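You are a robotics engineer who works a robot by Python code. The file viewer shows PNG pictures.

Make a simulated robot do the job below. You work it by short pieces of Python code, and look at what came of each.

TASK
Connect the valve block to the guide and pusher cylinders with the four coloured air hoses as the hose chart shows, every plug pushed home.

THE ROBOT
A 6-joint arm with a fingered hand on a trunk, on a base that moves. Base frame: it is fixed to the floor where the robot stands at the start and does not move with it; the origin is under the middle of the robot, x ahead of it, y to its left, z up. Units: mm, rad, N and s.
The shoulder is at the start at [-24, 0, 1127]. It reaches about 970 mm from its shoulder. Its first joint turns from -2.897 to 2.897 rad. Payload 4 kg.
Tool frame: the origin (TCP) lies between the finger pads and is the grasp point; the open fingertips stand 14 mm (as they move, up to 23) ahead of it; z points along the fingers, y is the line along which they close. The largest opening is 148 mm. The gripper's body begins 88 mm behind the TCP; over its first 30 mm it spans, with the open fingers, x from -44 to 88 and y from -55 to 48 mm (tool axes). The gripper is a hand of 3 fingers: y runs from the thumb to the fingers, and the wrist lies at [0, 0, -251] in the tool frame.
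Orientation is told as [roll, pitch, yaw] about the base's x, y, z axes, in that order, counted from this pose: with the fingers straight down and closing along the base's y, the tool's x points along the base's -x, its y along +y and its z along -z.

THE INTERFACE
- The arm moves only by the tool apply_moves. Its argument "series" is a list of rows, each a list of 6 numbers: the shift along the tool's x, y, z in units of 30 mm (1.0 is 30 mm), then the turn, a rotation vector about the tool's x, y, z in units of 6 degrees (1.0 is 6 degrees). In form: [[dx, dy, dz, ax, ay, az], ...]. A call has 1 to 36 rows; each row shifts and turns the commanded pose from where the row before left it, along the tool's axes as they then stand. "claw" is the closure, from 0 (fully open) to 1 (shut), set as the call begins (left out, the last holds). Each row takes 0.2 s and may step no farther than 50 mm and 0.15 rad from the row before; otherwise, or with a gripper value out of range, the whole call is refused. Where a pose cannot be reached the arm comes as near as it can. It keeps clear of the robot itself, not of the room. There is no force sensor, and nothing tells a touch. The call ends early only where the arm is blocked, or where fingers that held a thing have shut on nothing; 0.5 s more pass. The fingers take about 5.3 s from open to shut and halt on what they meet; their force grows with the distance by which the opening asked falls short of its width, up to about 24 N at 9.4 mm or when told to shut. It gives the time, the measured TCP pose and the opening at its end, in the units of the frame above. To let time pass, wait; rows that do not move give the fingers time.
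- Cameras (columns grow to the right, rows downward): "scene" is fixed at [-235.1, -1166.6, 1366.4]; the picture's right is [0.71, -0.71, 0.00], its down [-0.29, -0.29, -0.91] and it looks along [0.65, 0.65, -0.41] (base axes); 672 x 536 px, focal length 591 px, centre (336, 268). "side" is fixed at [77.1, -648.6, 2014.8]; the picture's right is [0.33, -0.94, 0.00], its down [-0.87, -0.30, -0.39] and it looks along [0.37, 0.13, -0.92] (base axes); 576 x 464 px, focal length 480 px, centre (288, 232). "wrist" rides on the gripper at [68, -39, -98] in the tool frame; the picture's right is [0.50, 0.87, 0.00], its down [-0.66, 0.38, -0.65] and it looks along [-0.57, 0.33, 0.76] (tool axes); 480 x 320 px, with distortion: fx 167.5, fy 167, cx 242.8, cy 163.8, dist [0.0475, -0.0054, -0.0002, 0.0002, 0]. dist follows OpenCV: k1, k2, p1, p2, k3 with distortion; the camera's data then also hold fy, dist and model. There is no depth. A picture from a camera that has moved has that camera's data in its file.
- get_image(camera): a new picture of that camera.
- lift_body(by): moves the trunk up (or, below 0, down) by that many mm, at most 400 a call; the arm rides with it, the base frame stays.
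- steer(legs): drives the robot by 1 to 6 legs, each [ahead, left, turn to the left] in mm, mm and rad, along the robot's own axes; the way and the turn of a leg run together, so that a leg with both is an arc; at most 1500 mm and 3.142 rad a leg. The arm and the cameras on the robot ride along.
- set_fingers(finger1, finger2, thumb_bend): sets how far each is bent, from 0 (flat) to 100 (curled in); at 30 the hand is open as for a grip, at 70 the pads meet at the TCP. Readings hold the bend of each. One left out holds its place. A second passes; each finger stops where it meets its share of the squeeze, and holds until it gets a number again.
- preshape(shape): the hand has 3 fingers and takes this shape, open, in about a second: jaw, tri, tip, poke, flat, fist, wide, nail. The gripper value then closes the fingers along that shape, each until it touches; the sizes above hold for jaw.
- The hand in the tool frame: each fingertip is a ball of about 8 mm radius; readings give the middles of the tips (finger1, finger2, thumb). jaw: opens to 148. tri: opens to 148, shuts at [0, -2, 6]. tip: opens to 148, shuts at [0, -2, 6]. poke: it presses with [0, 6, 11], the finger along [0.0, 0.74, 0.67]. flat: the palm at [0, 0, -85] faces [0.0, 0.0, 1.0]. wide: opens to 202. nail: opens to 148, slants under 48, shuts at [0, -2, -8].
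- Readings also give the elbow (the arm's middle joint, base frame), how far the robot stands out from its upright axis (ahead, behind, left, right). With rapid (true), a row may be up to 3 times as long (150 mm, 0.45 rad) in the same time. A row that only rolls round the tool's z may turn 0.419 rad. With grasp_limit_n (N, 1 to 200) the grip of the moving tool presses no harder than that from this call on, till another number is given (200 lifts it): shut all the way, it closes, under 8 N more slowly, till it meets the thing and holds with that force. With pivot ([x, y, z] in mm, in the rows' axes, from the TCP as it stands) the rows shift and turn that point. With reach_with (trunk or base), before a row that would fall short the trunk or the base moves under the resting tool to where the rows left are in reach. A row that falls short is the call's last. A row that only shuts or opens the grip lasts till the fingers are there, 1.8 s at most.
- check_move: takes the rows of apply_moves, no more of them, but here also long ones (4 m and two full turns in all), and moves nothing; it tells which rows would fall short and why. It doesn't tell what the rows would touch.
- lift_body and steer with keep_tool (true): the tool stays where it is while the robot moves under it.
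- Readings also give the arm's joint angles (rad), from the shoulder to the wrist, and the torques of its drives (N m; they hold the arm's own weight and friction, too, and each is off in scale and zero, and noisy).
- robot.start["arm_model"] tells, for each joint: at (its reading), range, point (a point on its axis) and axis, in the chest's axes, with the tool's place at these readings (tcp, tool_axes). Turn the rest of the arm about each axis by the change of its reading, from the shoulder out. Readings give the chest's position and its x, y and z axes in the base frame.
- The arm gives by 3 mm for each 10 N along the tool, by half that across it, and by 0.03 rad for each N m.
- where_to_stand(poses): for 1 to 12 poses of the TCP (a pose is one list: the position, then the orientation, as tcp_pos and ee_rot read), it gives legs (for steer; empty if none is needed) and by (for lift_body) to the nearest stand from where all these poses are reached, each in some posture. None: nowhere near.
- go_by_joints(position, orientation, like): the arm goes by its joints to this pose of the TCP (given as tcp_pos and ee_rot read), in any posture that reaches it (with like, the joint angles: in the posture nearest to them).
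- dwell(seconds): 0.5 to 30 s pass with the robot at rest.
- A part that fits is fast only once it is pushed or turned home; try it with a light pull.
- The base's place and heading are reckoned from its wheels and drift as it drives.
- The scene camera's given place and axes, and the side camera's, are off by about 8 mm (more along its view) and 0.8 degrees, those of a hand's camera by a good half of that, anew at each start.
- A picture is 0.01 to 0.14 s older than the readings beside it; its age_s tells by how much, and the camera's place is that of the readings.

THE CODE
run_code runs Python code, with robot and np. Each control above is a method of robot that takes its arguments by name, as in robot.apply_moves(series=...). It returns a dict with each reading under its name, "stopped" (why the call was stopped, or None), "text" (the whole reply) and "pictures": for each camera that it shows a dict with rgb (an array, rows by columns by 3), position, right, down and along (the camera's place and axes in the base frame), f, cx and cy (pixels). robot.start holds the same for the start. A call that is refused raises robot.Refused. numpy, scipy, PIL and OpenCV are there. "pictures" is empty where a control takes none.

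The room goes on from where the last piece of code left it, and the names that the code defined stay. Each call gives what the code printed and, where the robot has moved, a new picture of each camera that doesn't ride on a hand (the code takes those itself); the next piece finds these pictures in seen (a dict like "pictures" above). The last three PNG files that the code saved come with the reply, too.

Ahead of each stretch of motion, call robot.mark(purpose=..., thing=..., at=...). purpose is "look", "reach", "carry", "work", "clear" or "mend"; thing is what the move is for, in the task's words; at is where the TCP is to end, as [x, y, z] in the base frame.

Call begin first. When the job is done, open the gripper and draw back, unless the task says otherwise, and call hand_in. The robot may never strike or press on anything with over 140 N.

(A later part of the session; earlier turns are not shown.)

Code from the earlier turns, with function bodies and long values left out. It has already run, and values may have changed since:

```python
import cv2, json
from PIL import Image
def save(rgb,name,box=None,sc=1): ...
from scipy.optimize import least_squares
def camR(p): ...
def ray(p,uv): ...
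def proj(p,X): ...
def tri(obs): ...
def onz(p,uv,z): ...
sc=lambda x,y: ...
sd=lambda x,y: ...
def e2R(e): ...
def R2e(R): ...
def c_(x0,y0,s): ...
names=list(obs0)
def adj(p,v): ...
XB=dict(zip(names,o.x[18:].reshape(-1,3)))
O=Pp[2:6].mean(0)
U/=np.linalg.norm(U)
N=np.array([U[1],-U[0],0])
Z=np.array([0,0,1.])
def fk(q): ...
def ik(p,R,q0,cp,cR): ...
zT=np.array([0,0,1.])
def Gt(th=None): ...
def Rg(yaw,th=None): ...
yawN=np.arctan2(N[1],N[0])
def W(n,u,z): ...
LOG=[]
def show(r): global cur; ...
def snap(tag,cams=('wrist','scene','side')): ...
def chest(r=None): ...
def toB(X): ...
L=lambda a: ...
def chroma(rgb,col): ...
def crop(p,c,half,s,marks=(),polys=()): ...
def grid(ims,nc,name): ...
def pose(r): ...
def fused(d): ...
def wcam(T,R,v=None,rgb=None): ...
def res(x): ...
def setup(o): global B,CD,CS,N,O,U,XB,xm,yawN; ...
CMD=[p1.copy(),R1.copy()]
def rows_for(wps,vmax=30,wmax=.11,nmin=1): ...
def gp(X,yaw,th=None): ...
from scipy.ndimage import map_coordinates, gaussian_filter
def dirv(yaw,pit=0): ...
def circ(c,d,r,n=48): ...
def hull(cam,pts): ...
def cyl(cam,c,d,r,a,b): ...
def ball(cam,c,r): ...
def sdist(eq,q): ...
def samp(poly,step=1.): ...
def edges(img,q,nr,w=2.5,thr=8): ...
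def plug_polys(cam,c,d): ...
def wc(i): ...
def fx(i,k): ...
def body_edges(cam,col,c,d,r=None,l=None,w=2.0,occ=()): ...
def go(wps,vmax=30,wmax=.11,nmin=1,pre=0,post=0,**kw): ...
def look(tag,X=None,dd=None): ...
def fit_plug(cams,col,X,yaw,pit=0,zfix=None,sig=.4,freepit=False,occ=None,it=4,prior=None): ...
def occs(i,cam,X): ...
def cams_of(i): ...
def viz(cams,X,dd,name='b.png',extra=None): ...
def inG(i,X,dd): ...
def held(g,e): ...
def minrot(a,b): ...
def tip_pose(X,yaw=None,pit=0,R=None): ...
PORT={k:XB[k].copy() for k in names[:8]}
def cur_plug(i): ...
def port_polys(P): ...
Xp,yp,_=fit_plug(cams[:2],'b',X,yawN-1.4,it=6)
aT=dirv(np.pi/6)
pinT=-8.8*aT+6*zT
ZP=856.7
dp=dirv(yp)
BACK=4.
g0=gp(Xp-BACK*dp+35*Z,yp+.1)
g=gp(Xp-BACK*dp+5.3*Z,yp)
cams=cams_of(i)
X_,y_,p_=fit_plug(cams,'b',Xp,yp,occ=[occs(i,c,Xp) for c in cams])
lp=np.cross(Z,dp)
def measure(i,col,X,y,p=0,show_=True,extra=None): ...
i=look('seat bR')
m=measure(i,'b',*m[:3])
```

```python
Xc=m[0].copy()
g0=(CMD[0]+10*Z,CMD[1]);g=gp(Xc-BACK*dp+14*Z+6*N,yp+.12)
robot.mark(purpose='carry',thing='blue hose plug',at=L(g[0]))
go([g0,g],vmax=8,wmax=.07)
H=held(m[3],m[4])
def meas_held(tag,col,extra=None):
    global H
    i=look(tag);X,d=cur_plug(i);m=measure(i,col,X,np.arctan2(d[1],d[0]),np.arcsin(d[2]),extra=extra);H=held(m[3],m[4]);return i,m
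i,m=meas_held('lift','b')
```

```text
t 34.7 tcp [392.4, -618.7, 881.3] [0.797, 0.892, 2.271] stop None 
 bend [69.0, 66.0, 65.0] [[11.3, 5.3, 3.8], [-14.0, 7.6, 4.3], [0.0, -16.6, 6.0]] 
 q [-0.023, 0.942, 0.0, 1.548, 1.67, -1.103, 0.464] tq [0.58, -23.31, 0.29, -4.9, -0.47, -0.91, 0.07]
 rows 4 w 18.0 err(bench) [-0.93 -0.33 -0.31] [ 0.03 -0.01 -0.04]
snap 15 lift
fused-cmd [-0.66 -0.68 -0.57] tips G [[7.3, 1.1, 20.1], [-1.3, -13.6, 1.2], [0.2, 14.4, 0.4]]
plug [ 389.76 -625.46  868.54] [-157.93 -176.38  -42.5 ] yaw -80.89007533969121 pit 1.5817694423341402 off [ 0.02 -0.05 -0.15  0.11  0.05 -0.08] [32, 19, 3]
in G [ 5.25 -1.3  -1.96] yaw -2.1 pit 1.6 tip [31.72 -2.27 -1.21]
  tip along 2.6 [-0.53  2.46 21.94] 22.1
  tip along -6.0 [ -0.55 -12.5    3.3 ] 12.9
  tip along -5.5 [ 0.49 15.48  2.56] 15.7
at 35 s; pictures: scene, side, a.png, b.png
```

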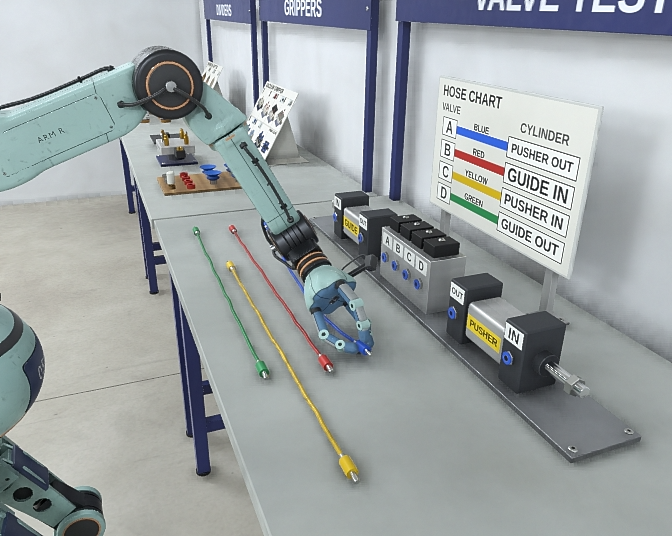

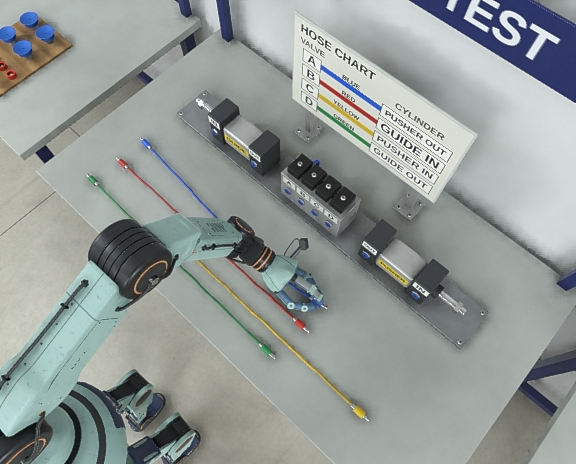

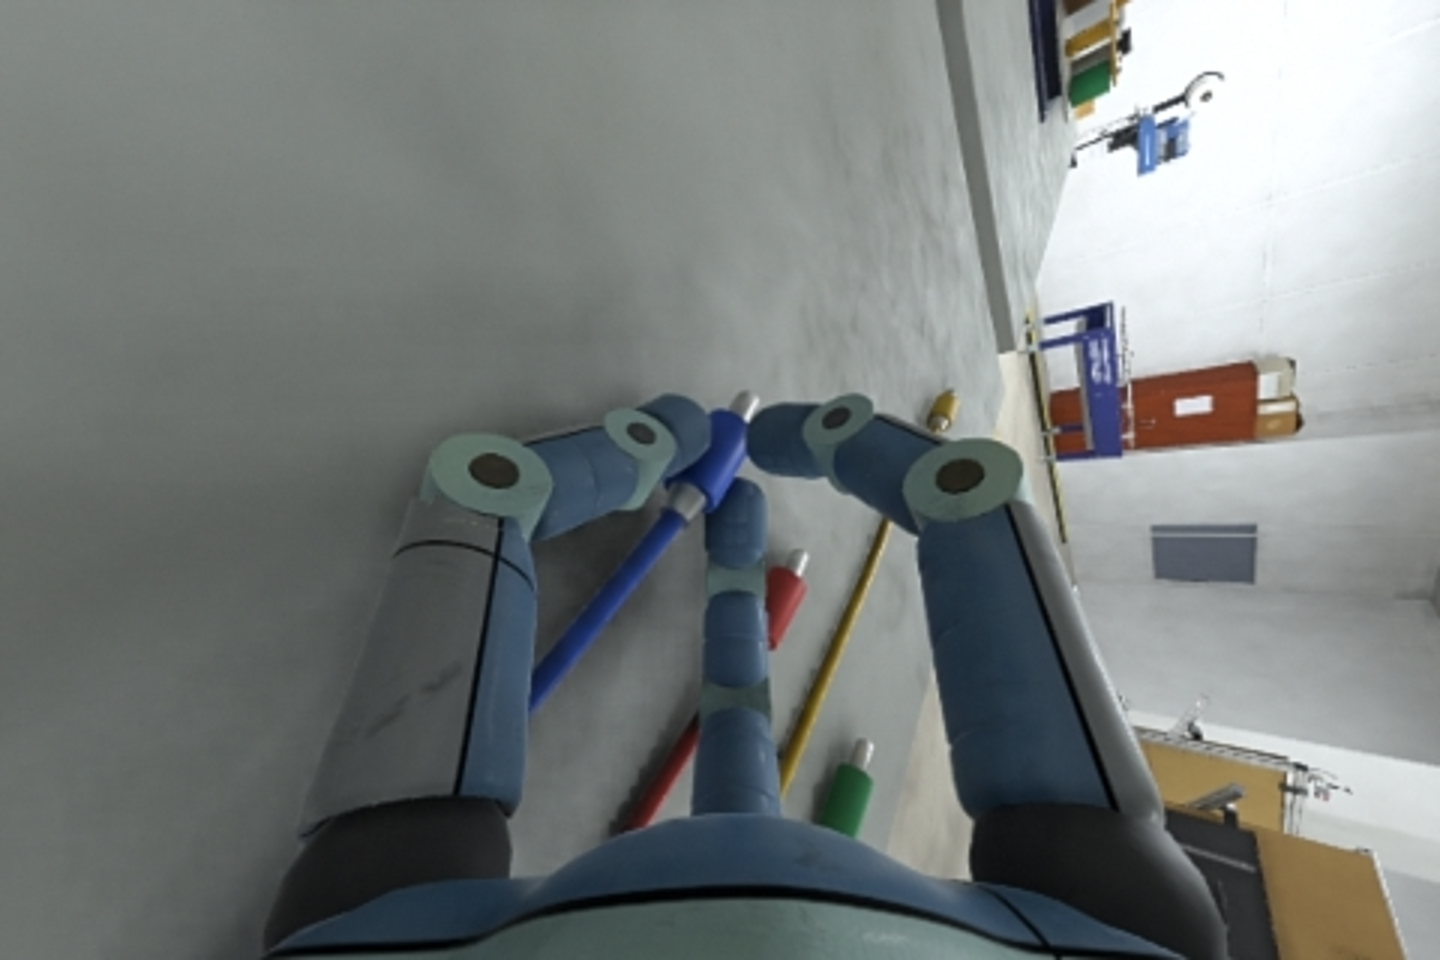

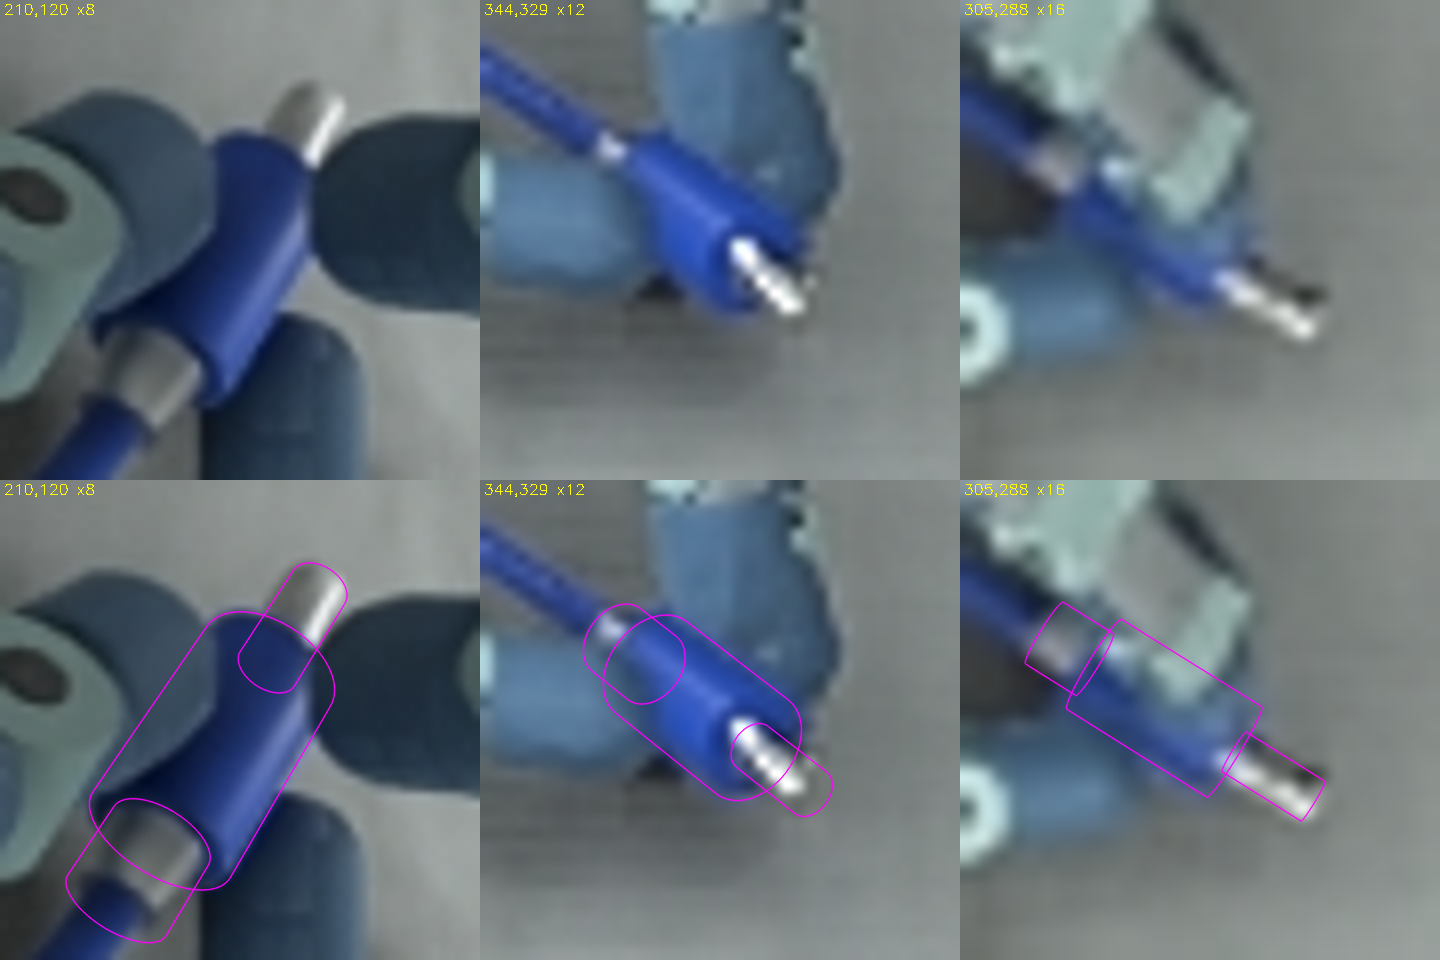

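```python
g=gp(W(-125,-185,-36),yawN-np.radians(42))
robot.mark(purpose='carry',thing='blue hose plug to pusher OUT',at=L(g[0]))
go([g],vmax=15,wmax=.095)
i,m=meas_held('turn','b')
```

```text
t 36.9 tcp [414.0, -643.6, 885.4] [0.796, 0.89, 2.912] stop None 
 bend [69.0, 66.0, 65.0] [[11.3, 5.3, 3.8], [-11.9, 9.0, 6.0], [0.0, -16.6, 6.0]] 
 q [0.15, 0.819, 0.0, 1.895, 0.705, -0.866, 0.85] tq [1.12, -21.87, 0.17, -4.0, -0.13, -1.06, 0.05]
 rows 9 w 17.0 err(bench) [-2.3   0.75 -0.18] [ 0.04  0.13 -0.11]
snap 16 turn
fused-cmd [-1.32  0.65 -0.65] tips G [[7.3, 1.1, 20.1], [1.3, -13.7, 2.7], [0.2, 14.4, 0.4]]
plug [ 416.15 -650.63  871.94] [-123.64 -188.79  -39.1 ] yaw -48.75019057003834 pit 3.5342692850246507 off [-0.02  0.04  0.07  0.    0.05  0.  ] [31, 15, 2]
in G [ 4.97 -1.5  -2.45] yaw -6.7 pit 3.6 tip [31.23 -4.59 -0.8 ]
  tip along 3.4 [-1.05  2.96 22.28] 22.5
  tip along -1.9 [ -1.8  -12.46   5.25] 13.6
  tip along -6.4 [ 1.58 15.13  3.29] 15.6
at 38 s; pictures: scene, side, a.png, b.png
```

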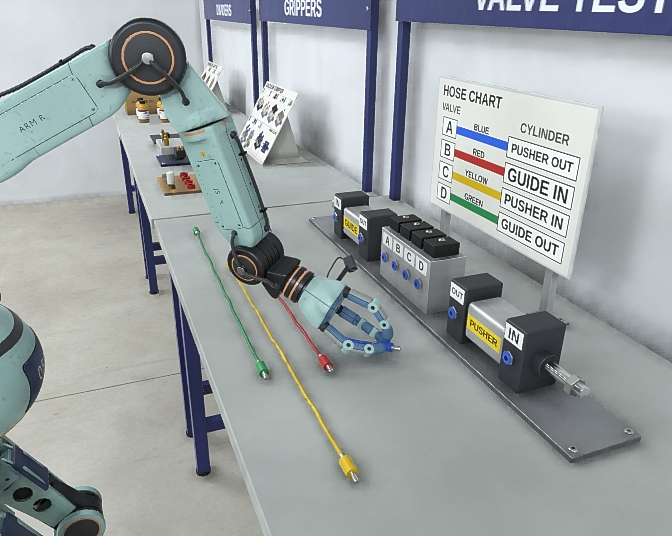

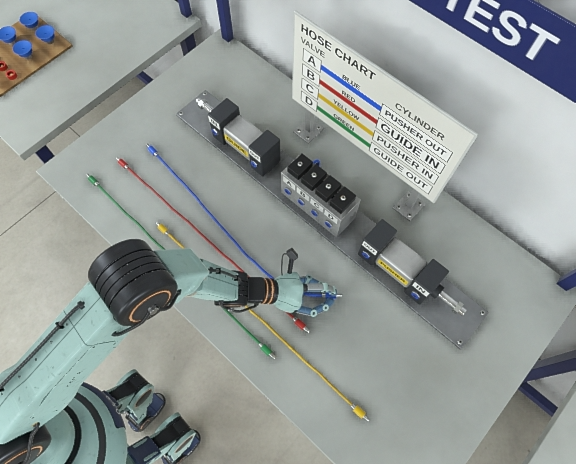

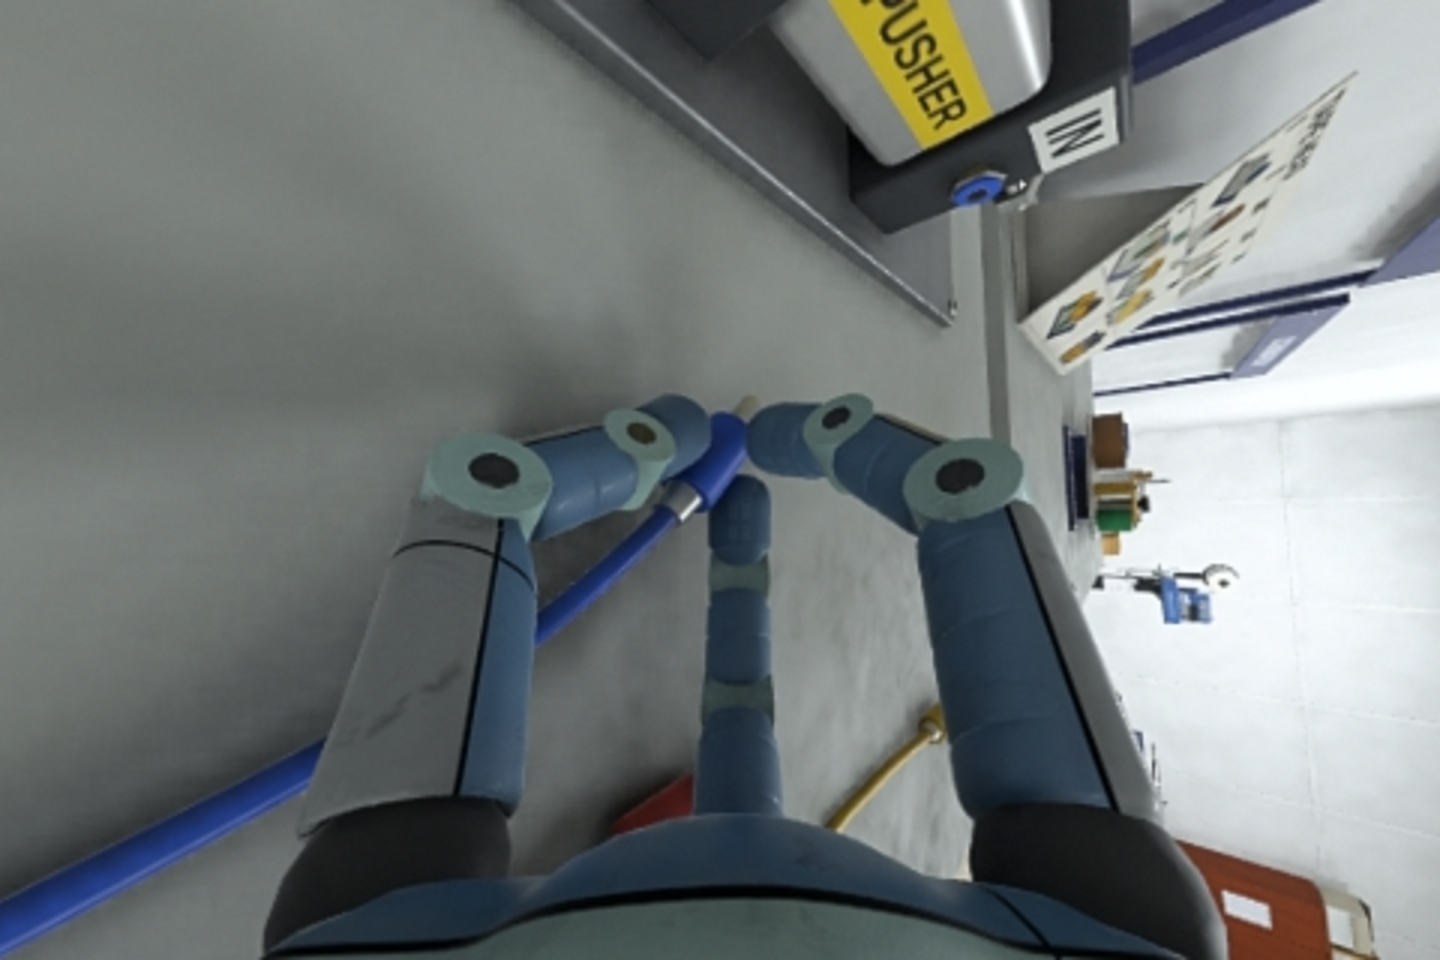

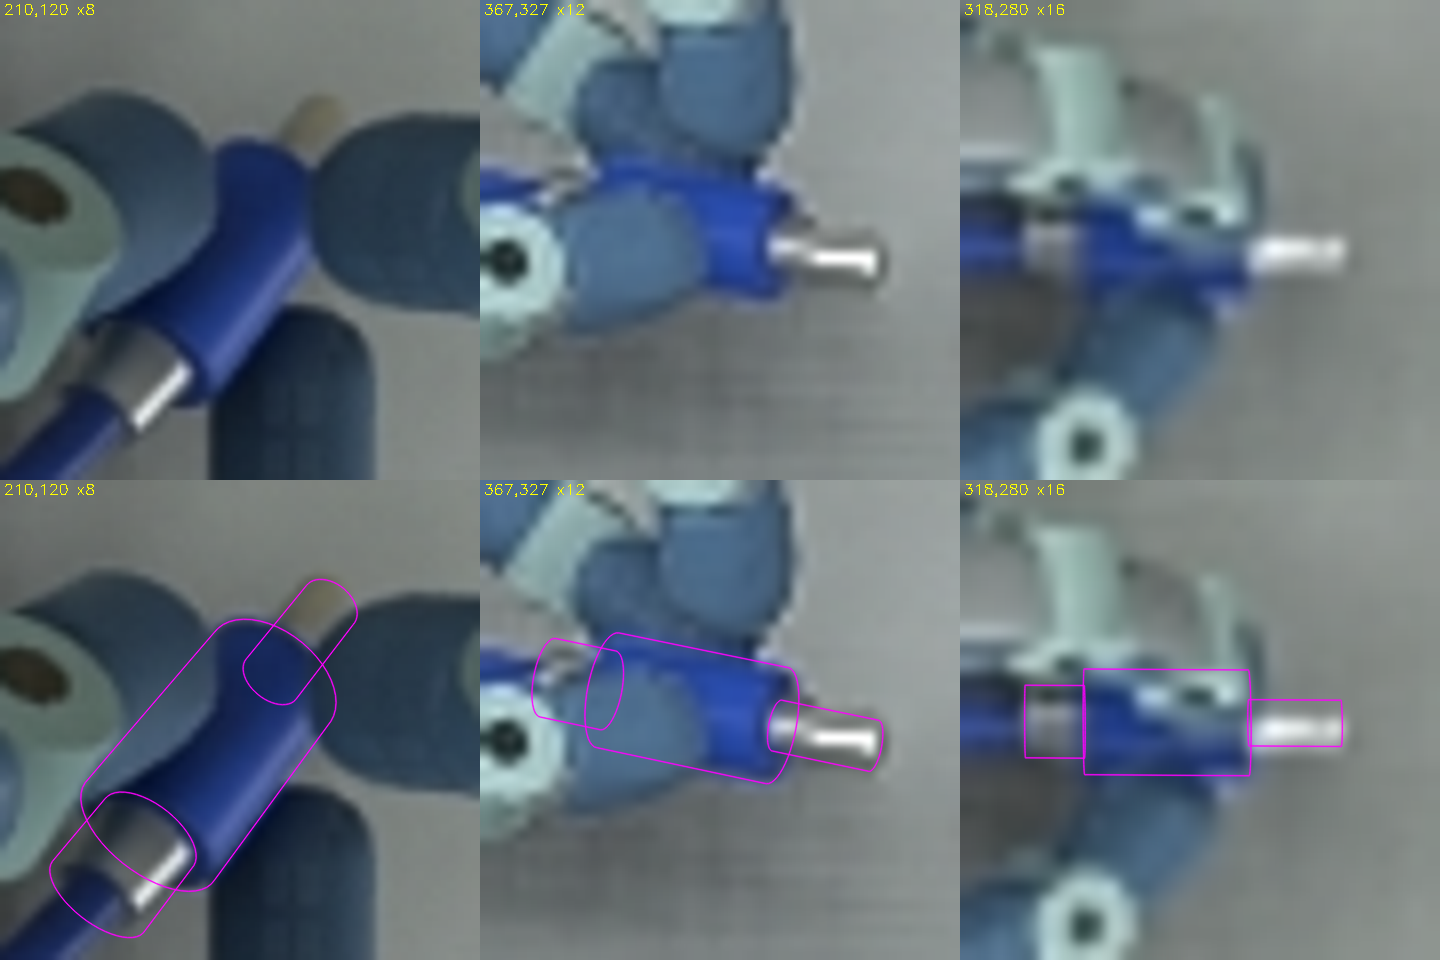

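```python
import time
RO,RI,RT=9.7,4.6,2.2
def fit_port(cams,P,occ=None,free=False,sig=.4):
    n=len(cams);x=np.r_[P,RO,RI,RT,np.zeros(2*n)];x0=x.copy()
    for k in range(4):
        E=[]
        for j,c in enumerate(cams):
            im=gaussian_filter(chroma(c['rgb'],'b'),.5);out=[]
            for poly,sg in ((cyl(c,x[:3],N,x[3],0,x[5])[0],1),(hull(c,circ(x[:3],N,x[4]))[0],-1)):
                q,nr=samp(poly,.7);e,ok=edges(im,q,sg*nr,2.5 if k==0 and 'dist' in c else 1.5)
                if occ:
                    for o_ in occ[j]: ok&=sdist(o_,q)>1
                out.append(e[ok])
            E.append(out)
        def f(x):
            r=[x[6:]/sig,(x[3:6]-x0[3:6])/(2 if free else .01),(x[:3]-x0[:3])/5]
            for j,(c,(a,b)) in enumerate(zip(cams,E)):
                o_=x[6+2*j:8+2*j]
                if len(a): r.append(sdist(cyl(c,x[:3],N,x[3],0,x[5])[1],a+o_)/.5)
                if len(b): r.append(sdist(hull(c,circ(x[:3],N,x[4]))[1],b+o_)/.5)
            return np.concatenate(r)
        x=least_squares(f,x,loss='soft_l1').x
    print('port',x[:3],toB(x[:3]),x[3:6],'off',x[6:],[(len(a),len(b)) for a,b in E]);return x[:3]
for k in ('PO','PI'): Pq=fit_port([wc(11),fx(11,'scene')],PORT[k],free=True,occ=[occs(11,wc(11),PORT[k]),[]])
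Pq=fit_port([wc(16),fx(16,'scene')],PORT['PI'],free=True)
for k in names[:8]: Pq=fit_port([fx(1,'scene'),fx(1,'side')],PORT[k])
```

```text
port [ 528.04 -700.52  910.37] [  -1.14 -189.38   -0.67] [9.17 4.6  2.42] off [-0.07  0.04  0.11 -0.07] [(68, 36), (42, 20)]
port [ 468.56 -837.57  909.87] [  -0.37 -338.78   -1.17] [9.19 4.12 2.33] off [-0.05 -0.01  0.09 -0.01] [(44, 10), (50, 21)]
port [ 467.45 -838.17  910.13] [  -1.15 -339.77   -0.91] [9.28 4.17 1.82] off [ 0.06 -0.06  0.    0.31] [(58, 24), (50, 21)]
port [ 738.67 -217.67  910.85] [ -2.84 337.4   -0.19] [9.7 4.6 2.2] off [-0.17  0.07  0.16 -0.15] [(29, 3), (26, 0)]
port [ 678.96 -354.55  910.7 ] [ -2.35 188.07  -0.34] [9.7 4.6 2.2] off [-0.2   0.07  0.2  -0.16] [(32, 3), (26, 0)]
port [ 630.64 -464.54  910.89] [-2.28 67.94 -0.15] [9.7 4.6 2.2] off [ 0.05  0.05 -0.1  -0.06] [(35, 8), (27, 0)]
port [ 612.29 -506.48  911.06] [-2.18 22.15  0.02] [9.7 4.6 2.2] off [ 0.03  0.06 -0.08 -0.07] [(36, 9), (27, 0)]
port [ 594.08 -548.29  910.97] [ -2.01 -23.45  -0.07] [9.7 4.6 2.2] off [ 0.1   0.03 -0.14 -0.02] [(37, 9), (27, 2)]
port [ 575.33 -590.48  910.88] [ -2.18 -69.61  -0.16] [9.7 4.6 2.2] off [ 0.04  0.05 -0.1  -0.07] [(39, 10), (28, 0)]
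port [ 526.72 -701.1   910.96] [  -2.11 -190.45   -0.08] [9.7 4.6 2.2] off [-0.03  0.04  0.01 -0.1 ] [(44, 20), (29, 2)]
port [ 466.39 -838.28  911.13] [  -2.07 -340.31    0.09] [9.7 4.6 2.2] off [-0.09  0.07  0.05 -0.2 ] [(52, 23), (30, 1)]
at 38 s; pictures: none, as the robot has not moved
```

```python
RO,RI,RT=9.2,4.5,2.3
PORT['PO']=np.array([528.0,-700.5,910.4]);PORT['PI']=np.array([468.,-837.9,910.2])
for k in names[:6]: PORT[k]=XB[k]-0.5*N+0.4*U-0.7*Z
H=held(np.array([5,-1.8,-2.8]),dirv(np.radians(-10),np.radians(7)))
g=tip_pose(PORT['PO']-8*N);g1=tip_pose(PORT['PO']-35*N-8*Z,yaw=yawN-.15)
robot.mark(purpose='carry',thing='blue hose plug to pusher OUT',at=L(g[0]))
go([g1,g],vmax=20,wmax=.115)
d1=robot.get_image(camera='wrist')['pictures']['wrist']
time.sleep(3)
i,m=meas_held('pre PO','b',extra=port_polys(PORT['PO']))
grid([crop(d1,(245,145),35,10),crop(LOG[i]['wrist'],(245,145),35,10)],2,'c.png')
```

```text
t 39.7 tcp [416.8, -645.8, 889.8] [0.786, 0.877, 3.002] stop stopped in row 3: the held thing left the tool; the commanded pose is now the measured one 
 bend [67.0, 67.0, 67.0] [[11.3, 7.0, 5.3], [-12.1, 6.0, 5.5], [-0.3, -13.3, 5.6]] 
 q [0.19, 0.796, 0.0, 1.923, 0.548, -0.833, 0.894] tq [0.93, -21.54, 0.29, -4.16, -0.1, -1.01, 0.09]
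 rows 11 w 9.8 err(bench) [-84.24   4.49 -34.65] [ -2.48  -5.89 -46.4 ]
['stopped in row 3: the held thing left the tool; the commanded pose is now the measured one']
snap 17 pre PO
fused-cmd [-83.21   4.55 -35.07] tips G [[9.1, -0.4, 20.2], [0.1, -11.2, 1.4], [0.5, 11.4, 1.9]]
plug [ 419.28 -652.6   875.97] [-119.99 -189.33  -35.07] yaw -46.41307574042212 pit 6.2536414007981 off [0. 0. 0. 0. 0. 0.] [0, 0, 0]
in G [ 5.  -1.8 -2.8] yaw -10.0 pit 7.0 tip [30.9  -6.37  0.43]
  tip along 6.5 [-2.32  2.51 22.16] 22.4
  tip along -2.6 [-2.31 -9.9   4.53] 11.1
  tip along -6.1 [ 1.46 12.11  5.42] 13.3
at 40 s; pictures: scene, side, a.png, b.png, c.png
```

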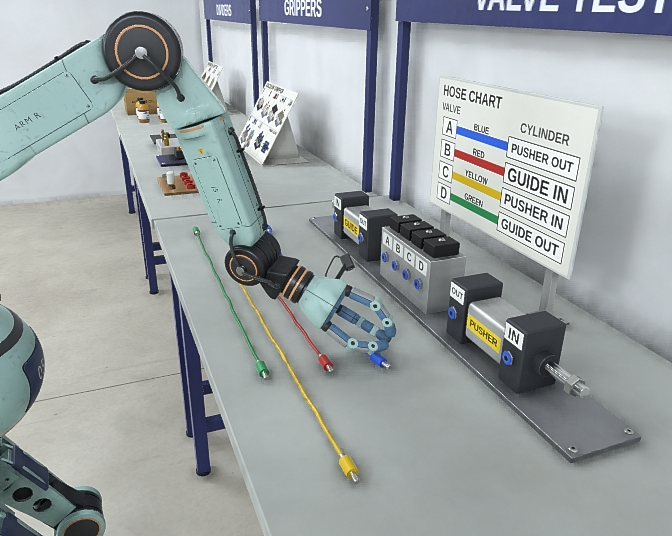

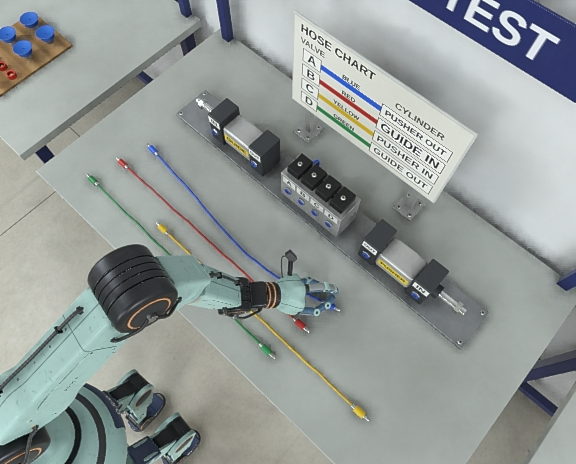

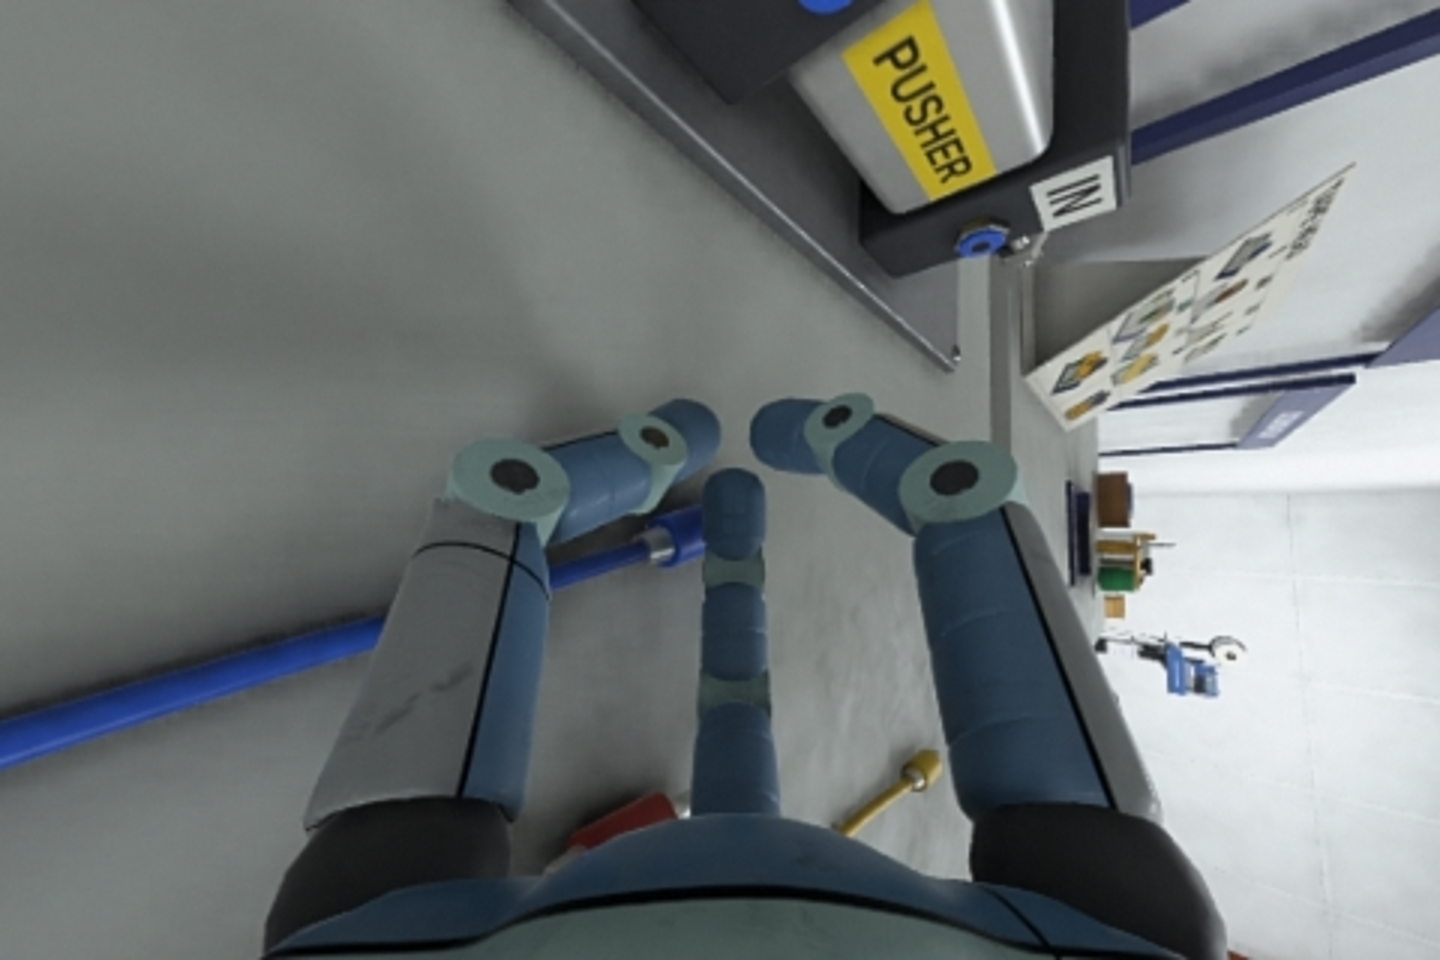

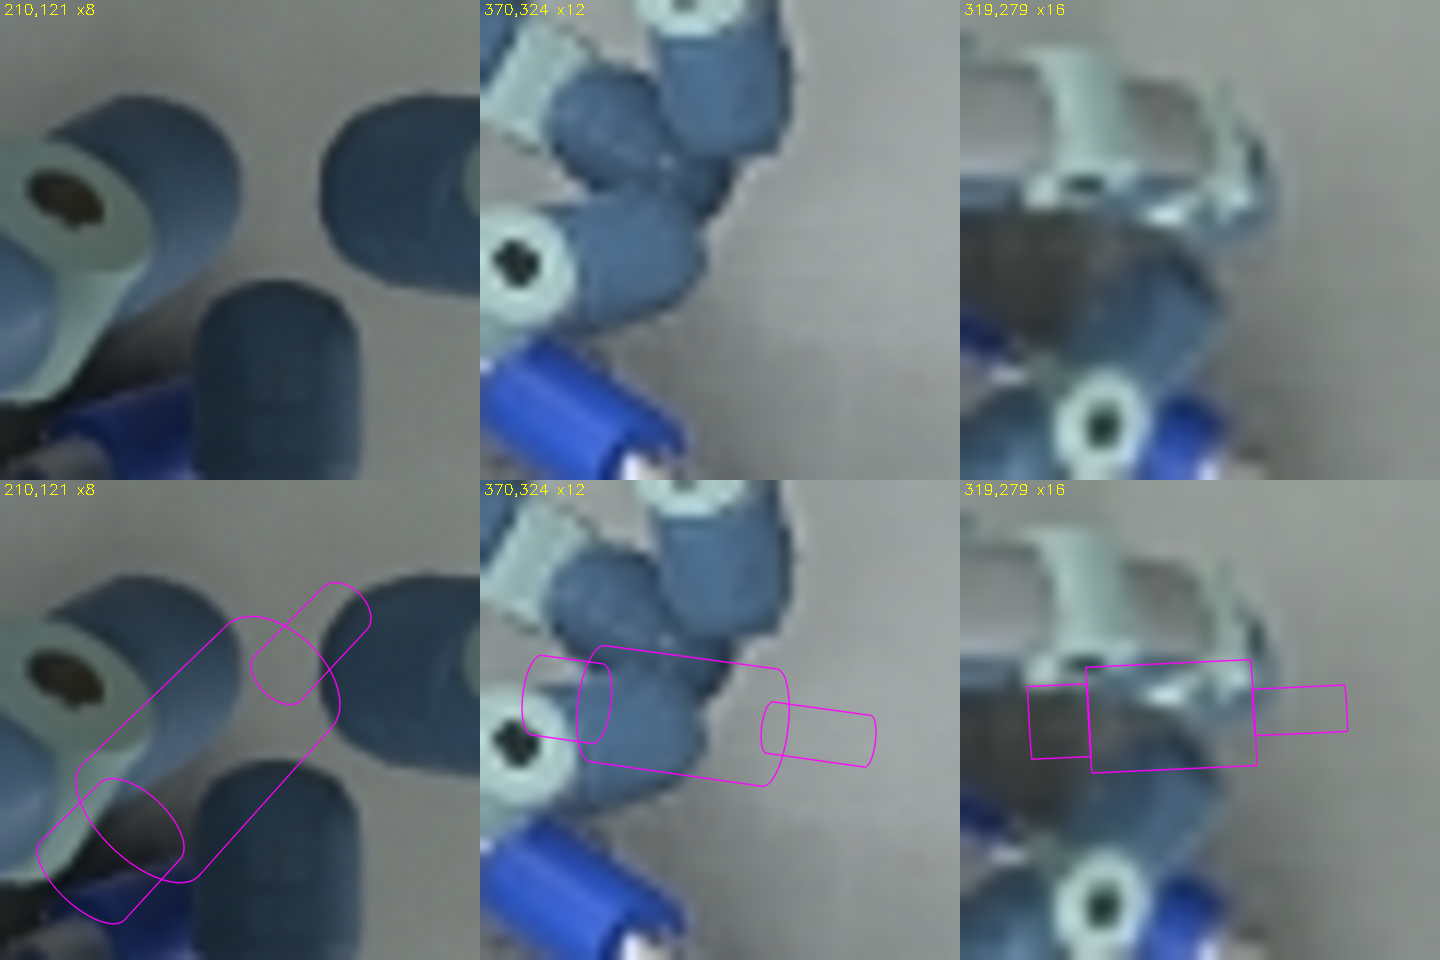

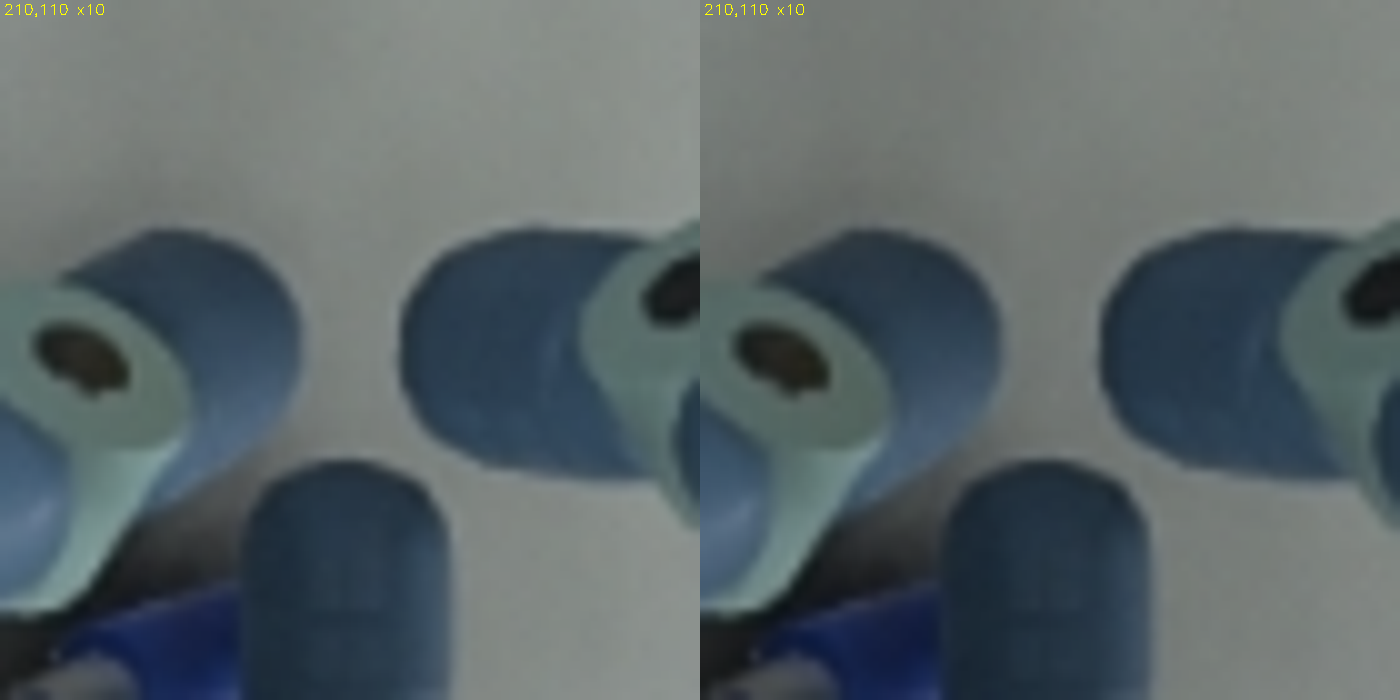

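```python
T,R=fused(LOG[17]);CMD[0],CMD[1]=T,R
cams=cams_of(17);X=onz(cams[1],(379,361),ZP)
Xp,yp,_=fit_plug(cams[1:2],'b',X,yawN-1.2,zfix=ZP,it=6)
XbL,ybL,_=fit_plug(cams[2:],'b',onz(cams[2],(153,150),ZP),yawN+1.57,zfix=ZP,it=6)
viz(cams,Xp,dirv(yp))
for nm,n,u,y in [('bR',-135,-190,-70),('bL',-136,400,90),('rR',-224,-172,-90),('rL',-224,474,90),('yL',-280,245,90),('yR',-281,-402,-90),('gR',-323,-153,-90),('gL',-313,492,90)]:
    q=[0,.8,0,1.5,-np.sign(y)*1.8,-1,1.05]
    for th in (70,40,25,12):
        g=gp(W(n,u,-51),yawN+np.radians(y),np.radians(th));q,e=ik(*g,q,*chest());print(nm,th,q,round(e,1))
```

```text
plug [ 395.71 -655.65  856.7 ] [-140.33 -201.62  -54.34] yaw -74.627100928661 pit 3.0380933711426763e-06 off [ 0.   -0.02] [24]
plug [660.12 -58.64 856.7 ] [-138.79  451.33  -54.34] yaw 84.81506840221495 pit -4.658469291793598e-06 off [-0. -0.] [15]
bR 70 [ 0.01  1.    0.    1.57  1.41 -1.11  0.58] 0.0
bR 40 [ 0.14  0.83  0.    1.53  1.98 -0.65 -0.04] 0.0
bR 25 [ 0.23  0.82  0.    1.4   2.55 -0.63 -0.63] 0.0
bR 12 [ 0.3   0.88  0.    1.24  2.96 -0.78 -1.04] 0.0
bL 70 [-0.19  1.18  0.    1.1  -1.69 -1.17  1.84] 0.0
bL 40 [-0.31  1.02  0.    1.09 -2.28 -0.86  2.36] 0.0
bL 25 [-0.4   1.03  0.    0.97 -2.69 -0.9   2.75] 0.0
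bL 12 [-0.47  1.11  0.    0.77 -3.   -1.06  3.03] 0.0
rR 70 [-0.05  0.99  0.    1.6   1.77 -1.28  0.61] 0.0
rR 40 [ 0.1   0.76  0.    1.69  2.1  -0.82  0.23] 0.0
rR 25 [ 0.21  0.71  0.    1.67  2.46 -0.67 -0.17] 0.0
rR 12 [ 0.31  0.7   0.    1.61  2.88 -0.66 -0.61] 0.0
rL 70 [-0.34  1.05  0.    1.44 -1.47 -1.06  1.6 ] 0.0
rL 40 [-0.48  0.9   0.    1.38 -2.12 -0.66  2.28] 0.0
rL 25 [-0.56  0.91  0.    1.24 -2.66 -0.69  2.83] 0.0
rL 12 [-0.63  0.98  0.    1.05 -3.02 -0.88  3.18] 0.0
yL 70 [ 0.06  0.93  0.    1.81 -1.72 -1.26  1.33] 0.0
yL 40 [-0.1   0.67  0.    1.9  -1.97 -0.75  1.71] 0.0
yL 25 [-0.22  0.62  0.    1.88 -2.34 -0.57  2.15] 0.0
yL 12 [-0.33  0.61  0.    1.82 -2.83 -0.54  2.69] 0.0
yR 70 [ 0.39  0.98  0.    1.67  1.36 -1.06  0.67] 0.0
yR 40 [ 0.54  0.8   0.    1.62  1.93 -0.57  0.01] 0.0
yR 25 [ 0.63  0.81  0.    1.49  2.59 -0.55 -0.68] 0.0
yR 12 [ 0.7   0.86  0.    1.33  3.02 -0.72 -1.13] 0.0
gR 70 [-0.1   0.89  0.    1.96  1.74 -1.26  0.88] 0.0
gR 40 [ 0.08  0.62  0.    2.06  1.9  -0.73  0.54] 0.0
gR 25 [ 0.21  0.55  0.    2.05  2.23 -0.51  0.11] 0.0
gR 12 [ 0.33  0.53  0.    2.    2.77 -0.45 -0.51] 0.0
gL 70 [-0.44  0.96  0.    1.75 -1.27 -1.05  1.35] 0.0
gL 40 [-0.58  0.78  0.    1.68 -1.84 -0.52  2.03] 0.0
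gL 25 [-0.67  0.78  0.    1.55 -2.58 -0.5   2.81] 0.0
gL 12 [-0.75  0.84  0.    1.38 -3.04 -0.69  3.29] 0.0
at 40 s; pictures: b.png
```

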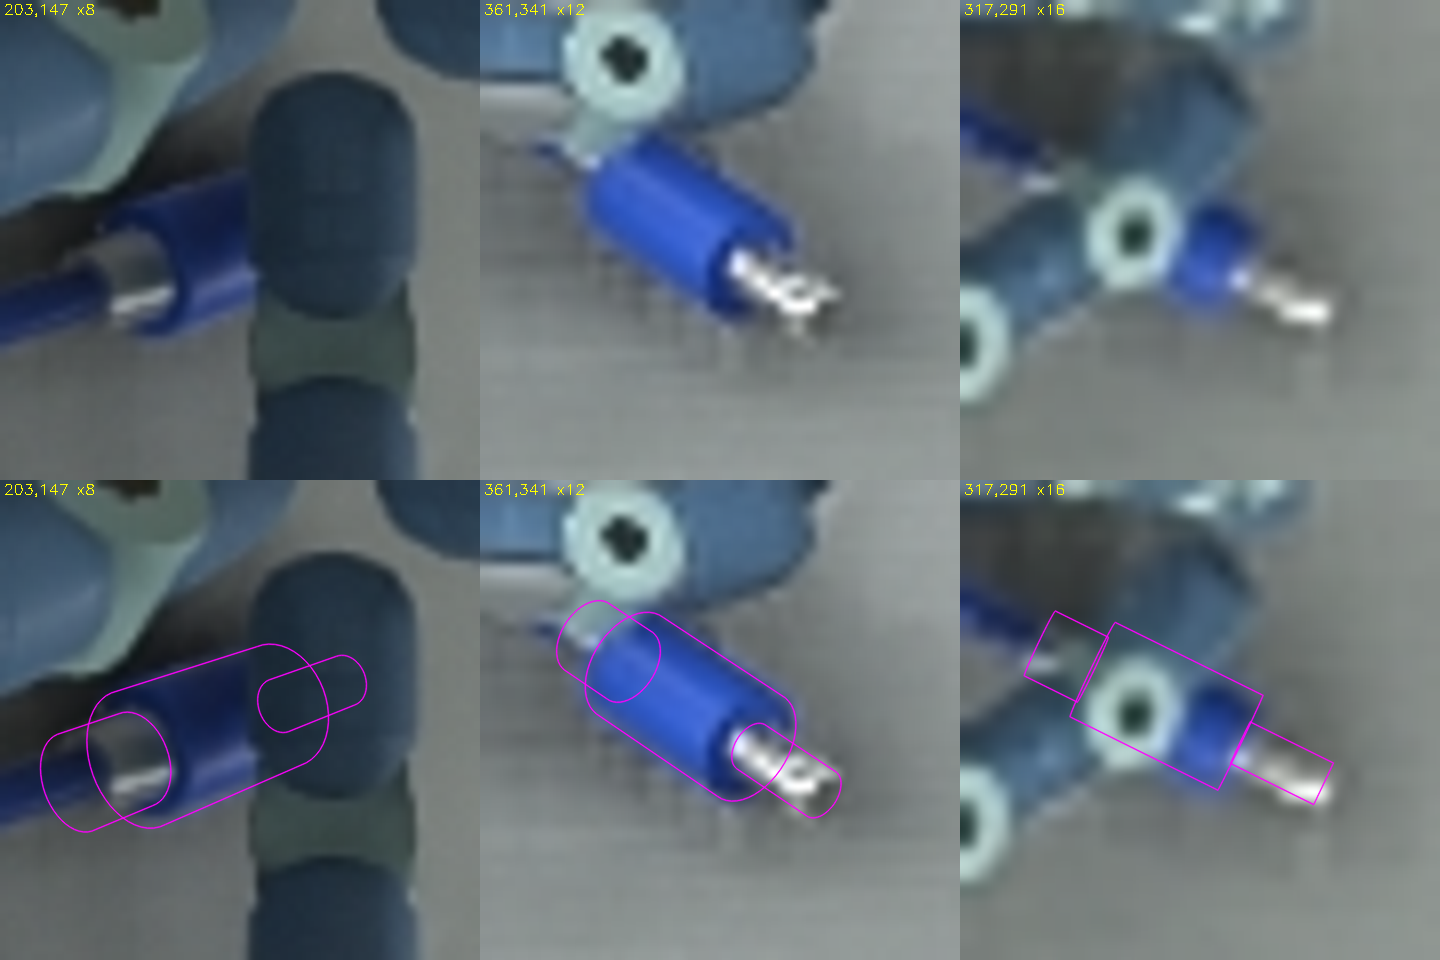

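```python
ZT=ZP-8;HR=3.2
def topview(cam,z,n0=-450,n1=60,u0=-560,u1=600,s_=1.):
    nn=np.arange(n1,n0,-1/s_);uu=np.arange(u1,u0,-1/s_);Ng,Ug=np.meshgrid(nn,uu,indexing='ij')
    X=O+Ng.reshape(-1,1)*N+Ug.reshape(-1,1)*U;X[:,2]=z;q=proj(cam,X).reshape(len(nn),len(uu),2).astype(np.float32)-.5
    q[((X-cam['position'])@cam['along']).reshape(Ng.shape)<5]=-9
    im=cv2.remap(cam['rgb'],q[...,0],q[...,1],cv2.INTER_CUBIC)
    for u in range(-600,700,100):
        for n in range(-400,100,100):
            p=(int((u1-u)*s_),int((n1-n)*s_));cv2.drawMarker(im,p,(255,0,255),0,5,1)
            if n==-400: cv2.putText(im,str(u),(p[0]-15,p[1]+15),0,.4,(255,0,255),1)
    return im
def hose_at(cam,col,X,yaw,half=15,w=12):
    d=dirv(yaw);l=np.cross(Z,d);t=np.arange(-w,w+.01,.2);ss=np.arange(-half,half+.1,3);im=chroma(cam['rgb'],col);cs=[];ws=[];X=np.array([X[0],X[1],ZT+HR])
    for a in ss:
        q=proj(cam,X+a*d+np.outer(t,l));v=map_coordinates(im,[q[:,1]-.5,q[:,0]-.5],order=1);v=v-np.percentile(v,20);v=np.clip(v/v.max()-.35,0,.3)
        cs.append((v*t).sum()/v.sum());ws.append(v.sum()/.3*.2)
    k,c0=np.polyfit(ss,cs,1);X=X+c0*l;print('hose',toB(X),'yaw',round(np.degrees(yaw+np.arctan(k)-yawN),1),'width',round(np.median(ws),1));return X,yaw+np.arctan(k)
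for cam in (wc(2),wc(3),fx(1,'scene'),fx(1,'side')):
    for u in (-125,-105): hose_at(cam,'r',W(-226,u,0),yawN-np.pi/2)
Image.fromarray(np.r_[topview(fx(1,'side'),ZT+4),topview(fx(17,'side'),ZT+4)]).save('a.png')
```

```text
hose [-226.05 -125.    -59.14] yaw -92.6 width 6.6
hose [-225.26 -105.    -59.14] yaw -92.2 width 6.5
hose [-226.17 -125.    -59.14] yaw -86.8 width 7.0
hose [-225.78 -105.    -59.14] yaw -93.1 width 6.6
hose [-222.63 -125.    -59.14] yaw -87.9 width 7.1
hose [-223.06 -105.    -59.14] yaw -90.1 width 6.9
hose [-223.96 -125.    -59.14] yaw -89.5 width 7.7
hose [-223.88 -105.    -59.14] yaw -91.1 width 7.8
at 40 s; pictures: a.png
```

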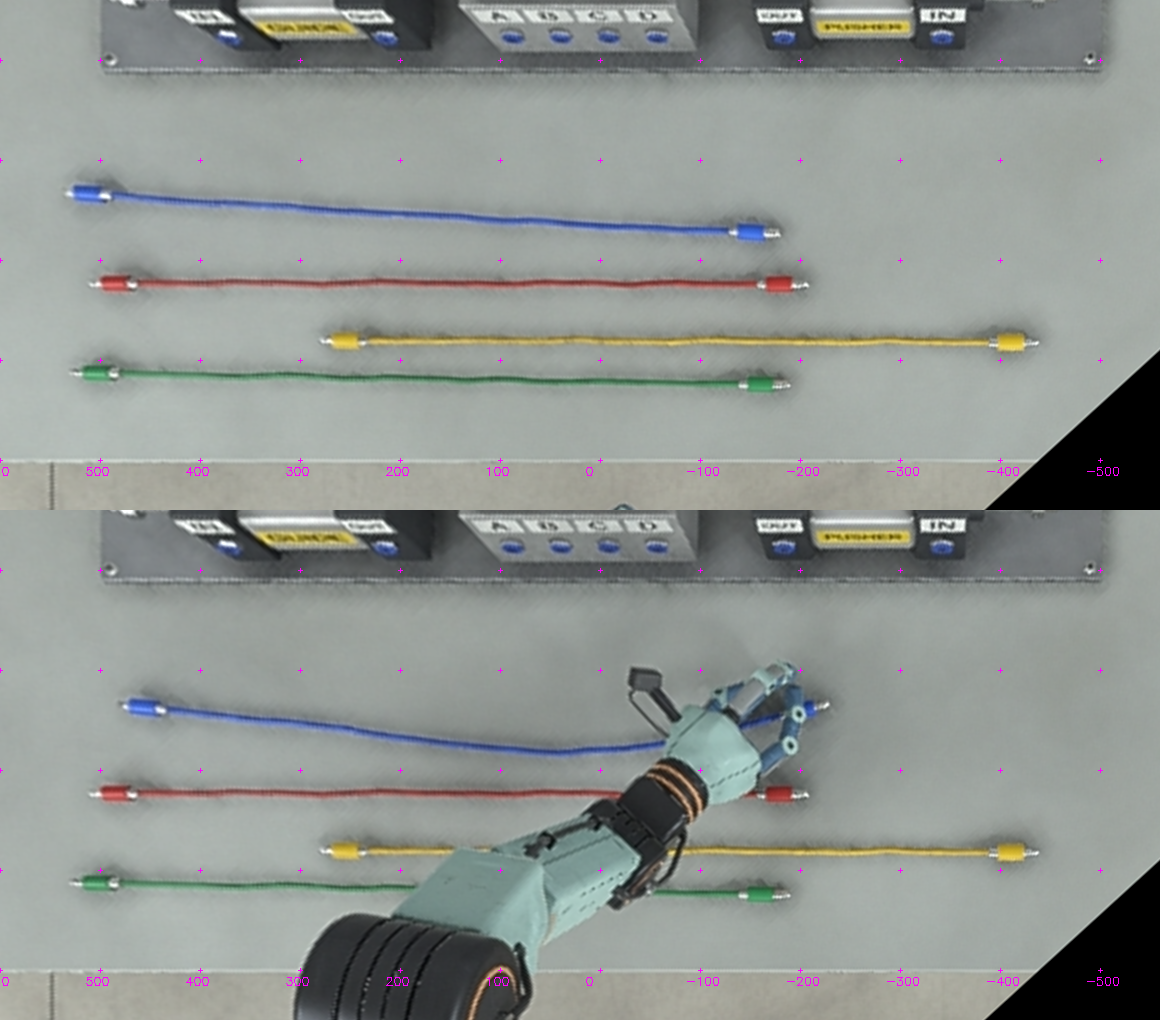

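```python
def hose3d(cams,col,X,yaw):
    A=[];b=[];d=dirv(yaw);l=np.cross(Z,d)
    for c in cams:
        P,_=hose_at(c,col,X,yaw,half=9);v=c['position']-P;k=(v@l)/v[2];A.append([1,-k]);b.append((P-X)@l)
    sol=np.linalg.lstsq(np.array(A),np.array(b),rcond=None)[0];print('==> lateral',toB(X+sol[0]*l)[0],'height over ZT',HR+sol[1],np.array(A)@sol-b)
for col,n,u in [('r',-224,-115),('y',-281,-200),('y',-281,-130),('y',-281,-250),('g',-322,-80)]:
    hose3d([wc(2),wc(3),fx(1,'scene'),fx(1,'side')],col,W(n,u,0),yawN-np.pi/2)
```

```text
hose [-225.62 -115.    -59.14] yaw -91.7 width 6.5
hose [-226.32 -115.    -59.14] yaw -92.8 width 6.8
hose [-222.99 -115.    -59.14] yaw -88.3 width 7.1
hose [-224.01 -115.    -59.14] yaw -89.8 width 7.8
==> lateral -224.38943019613384 height over ZT 5.5440342115006835 [ 0.16 -0.13 -0.09  0.05]
hose [-281.92 -200.    -59.14] yaw -90.7 width 8.1
hose [-281.87 -200.    -59.14] yaw -90.8 width 9.1
hose [-280.62 -200.    -59.14] yaw -91.0 width 6.6
hose [-281.18 -200.    -59.14] yaw -91.1 width 7.5
==> lateral -281.1462898126538 height over ZT 3.9292494529497977 [ 0.27 -0.2  -0.2   0.13]
hose [-281.06 -130.    -59.14] yaw -91.5 width 7.7
hose [-285.69 -130.    -59.14] yaw -56.1 width 8.3
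hose [-279.44 -130.    -59.14] yaw -92.2 width 6.6
hose [-280.01 -130.    -59.14] yaw -92.3 width 7.6
==> lateral -280.4024361204705 height over ZT 6.467708809840924 [-1.6   1.03  0.52  0.05]
hose [-282.35 -250.    -59.14] yaw -88.2 width 8.4
hose [-281.86 -250.    -59.14] yaw -89.2 width 9.3
hose [-281.13 -250.    -59.14] yaw -87.6 width 6.6
hose [-281.72 -250.    -59.14] yaw -89.2 width 7.3
==> lateral -281.6090529764188 height over ZT 3.6436124406605255 [ 0.43 -0.32 -0.28  0.17]
hose [-325.14  -80.    -59.14] yaw -91.6 width 8.2
hose [-323.31  -80.    -59.14] yaw -104.2 width 11.8
hose [-322.73  -80.    -59.14] yaw -90.7 width 6.2
hose [-323.15  -80.    -59.14] yaw -91.3 width 7.2
==> lateral -323.3157785123261 height over ZT 3.7395037337549484 [ 1.35 -0.85 -0.39 -0.11]
at 40 s; pictures: none, as the robot has not moved
```

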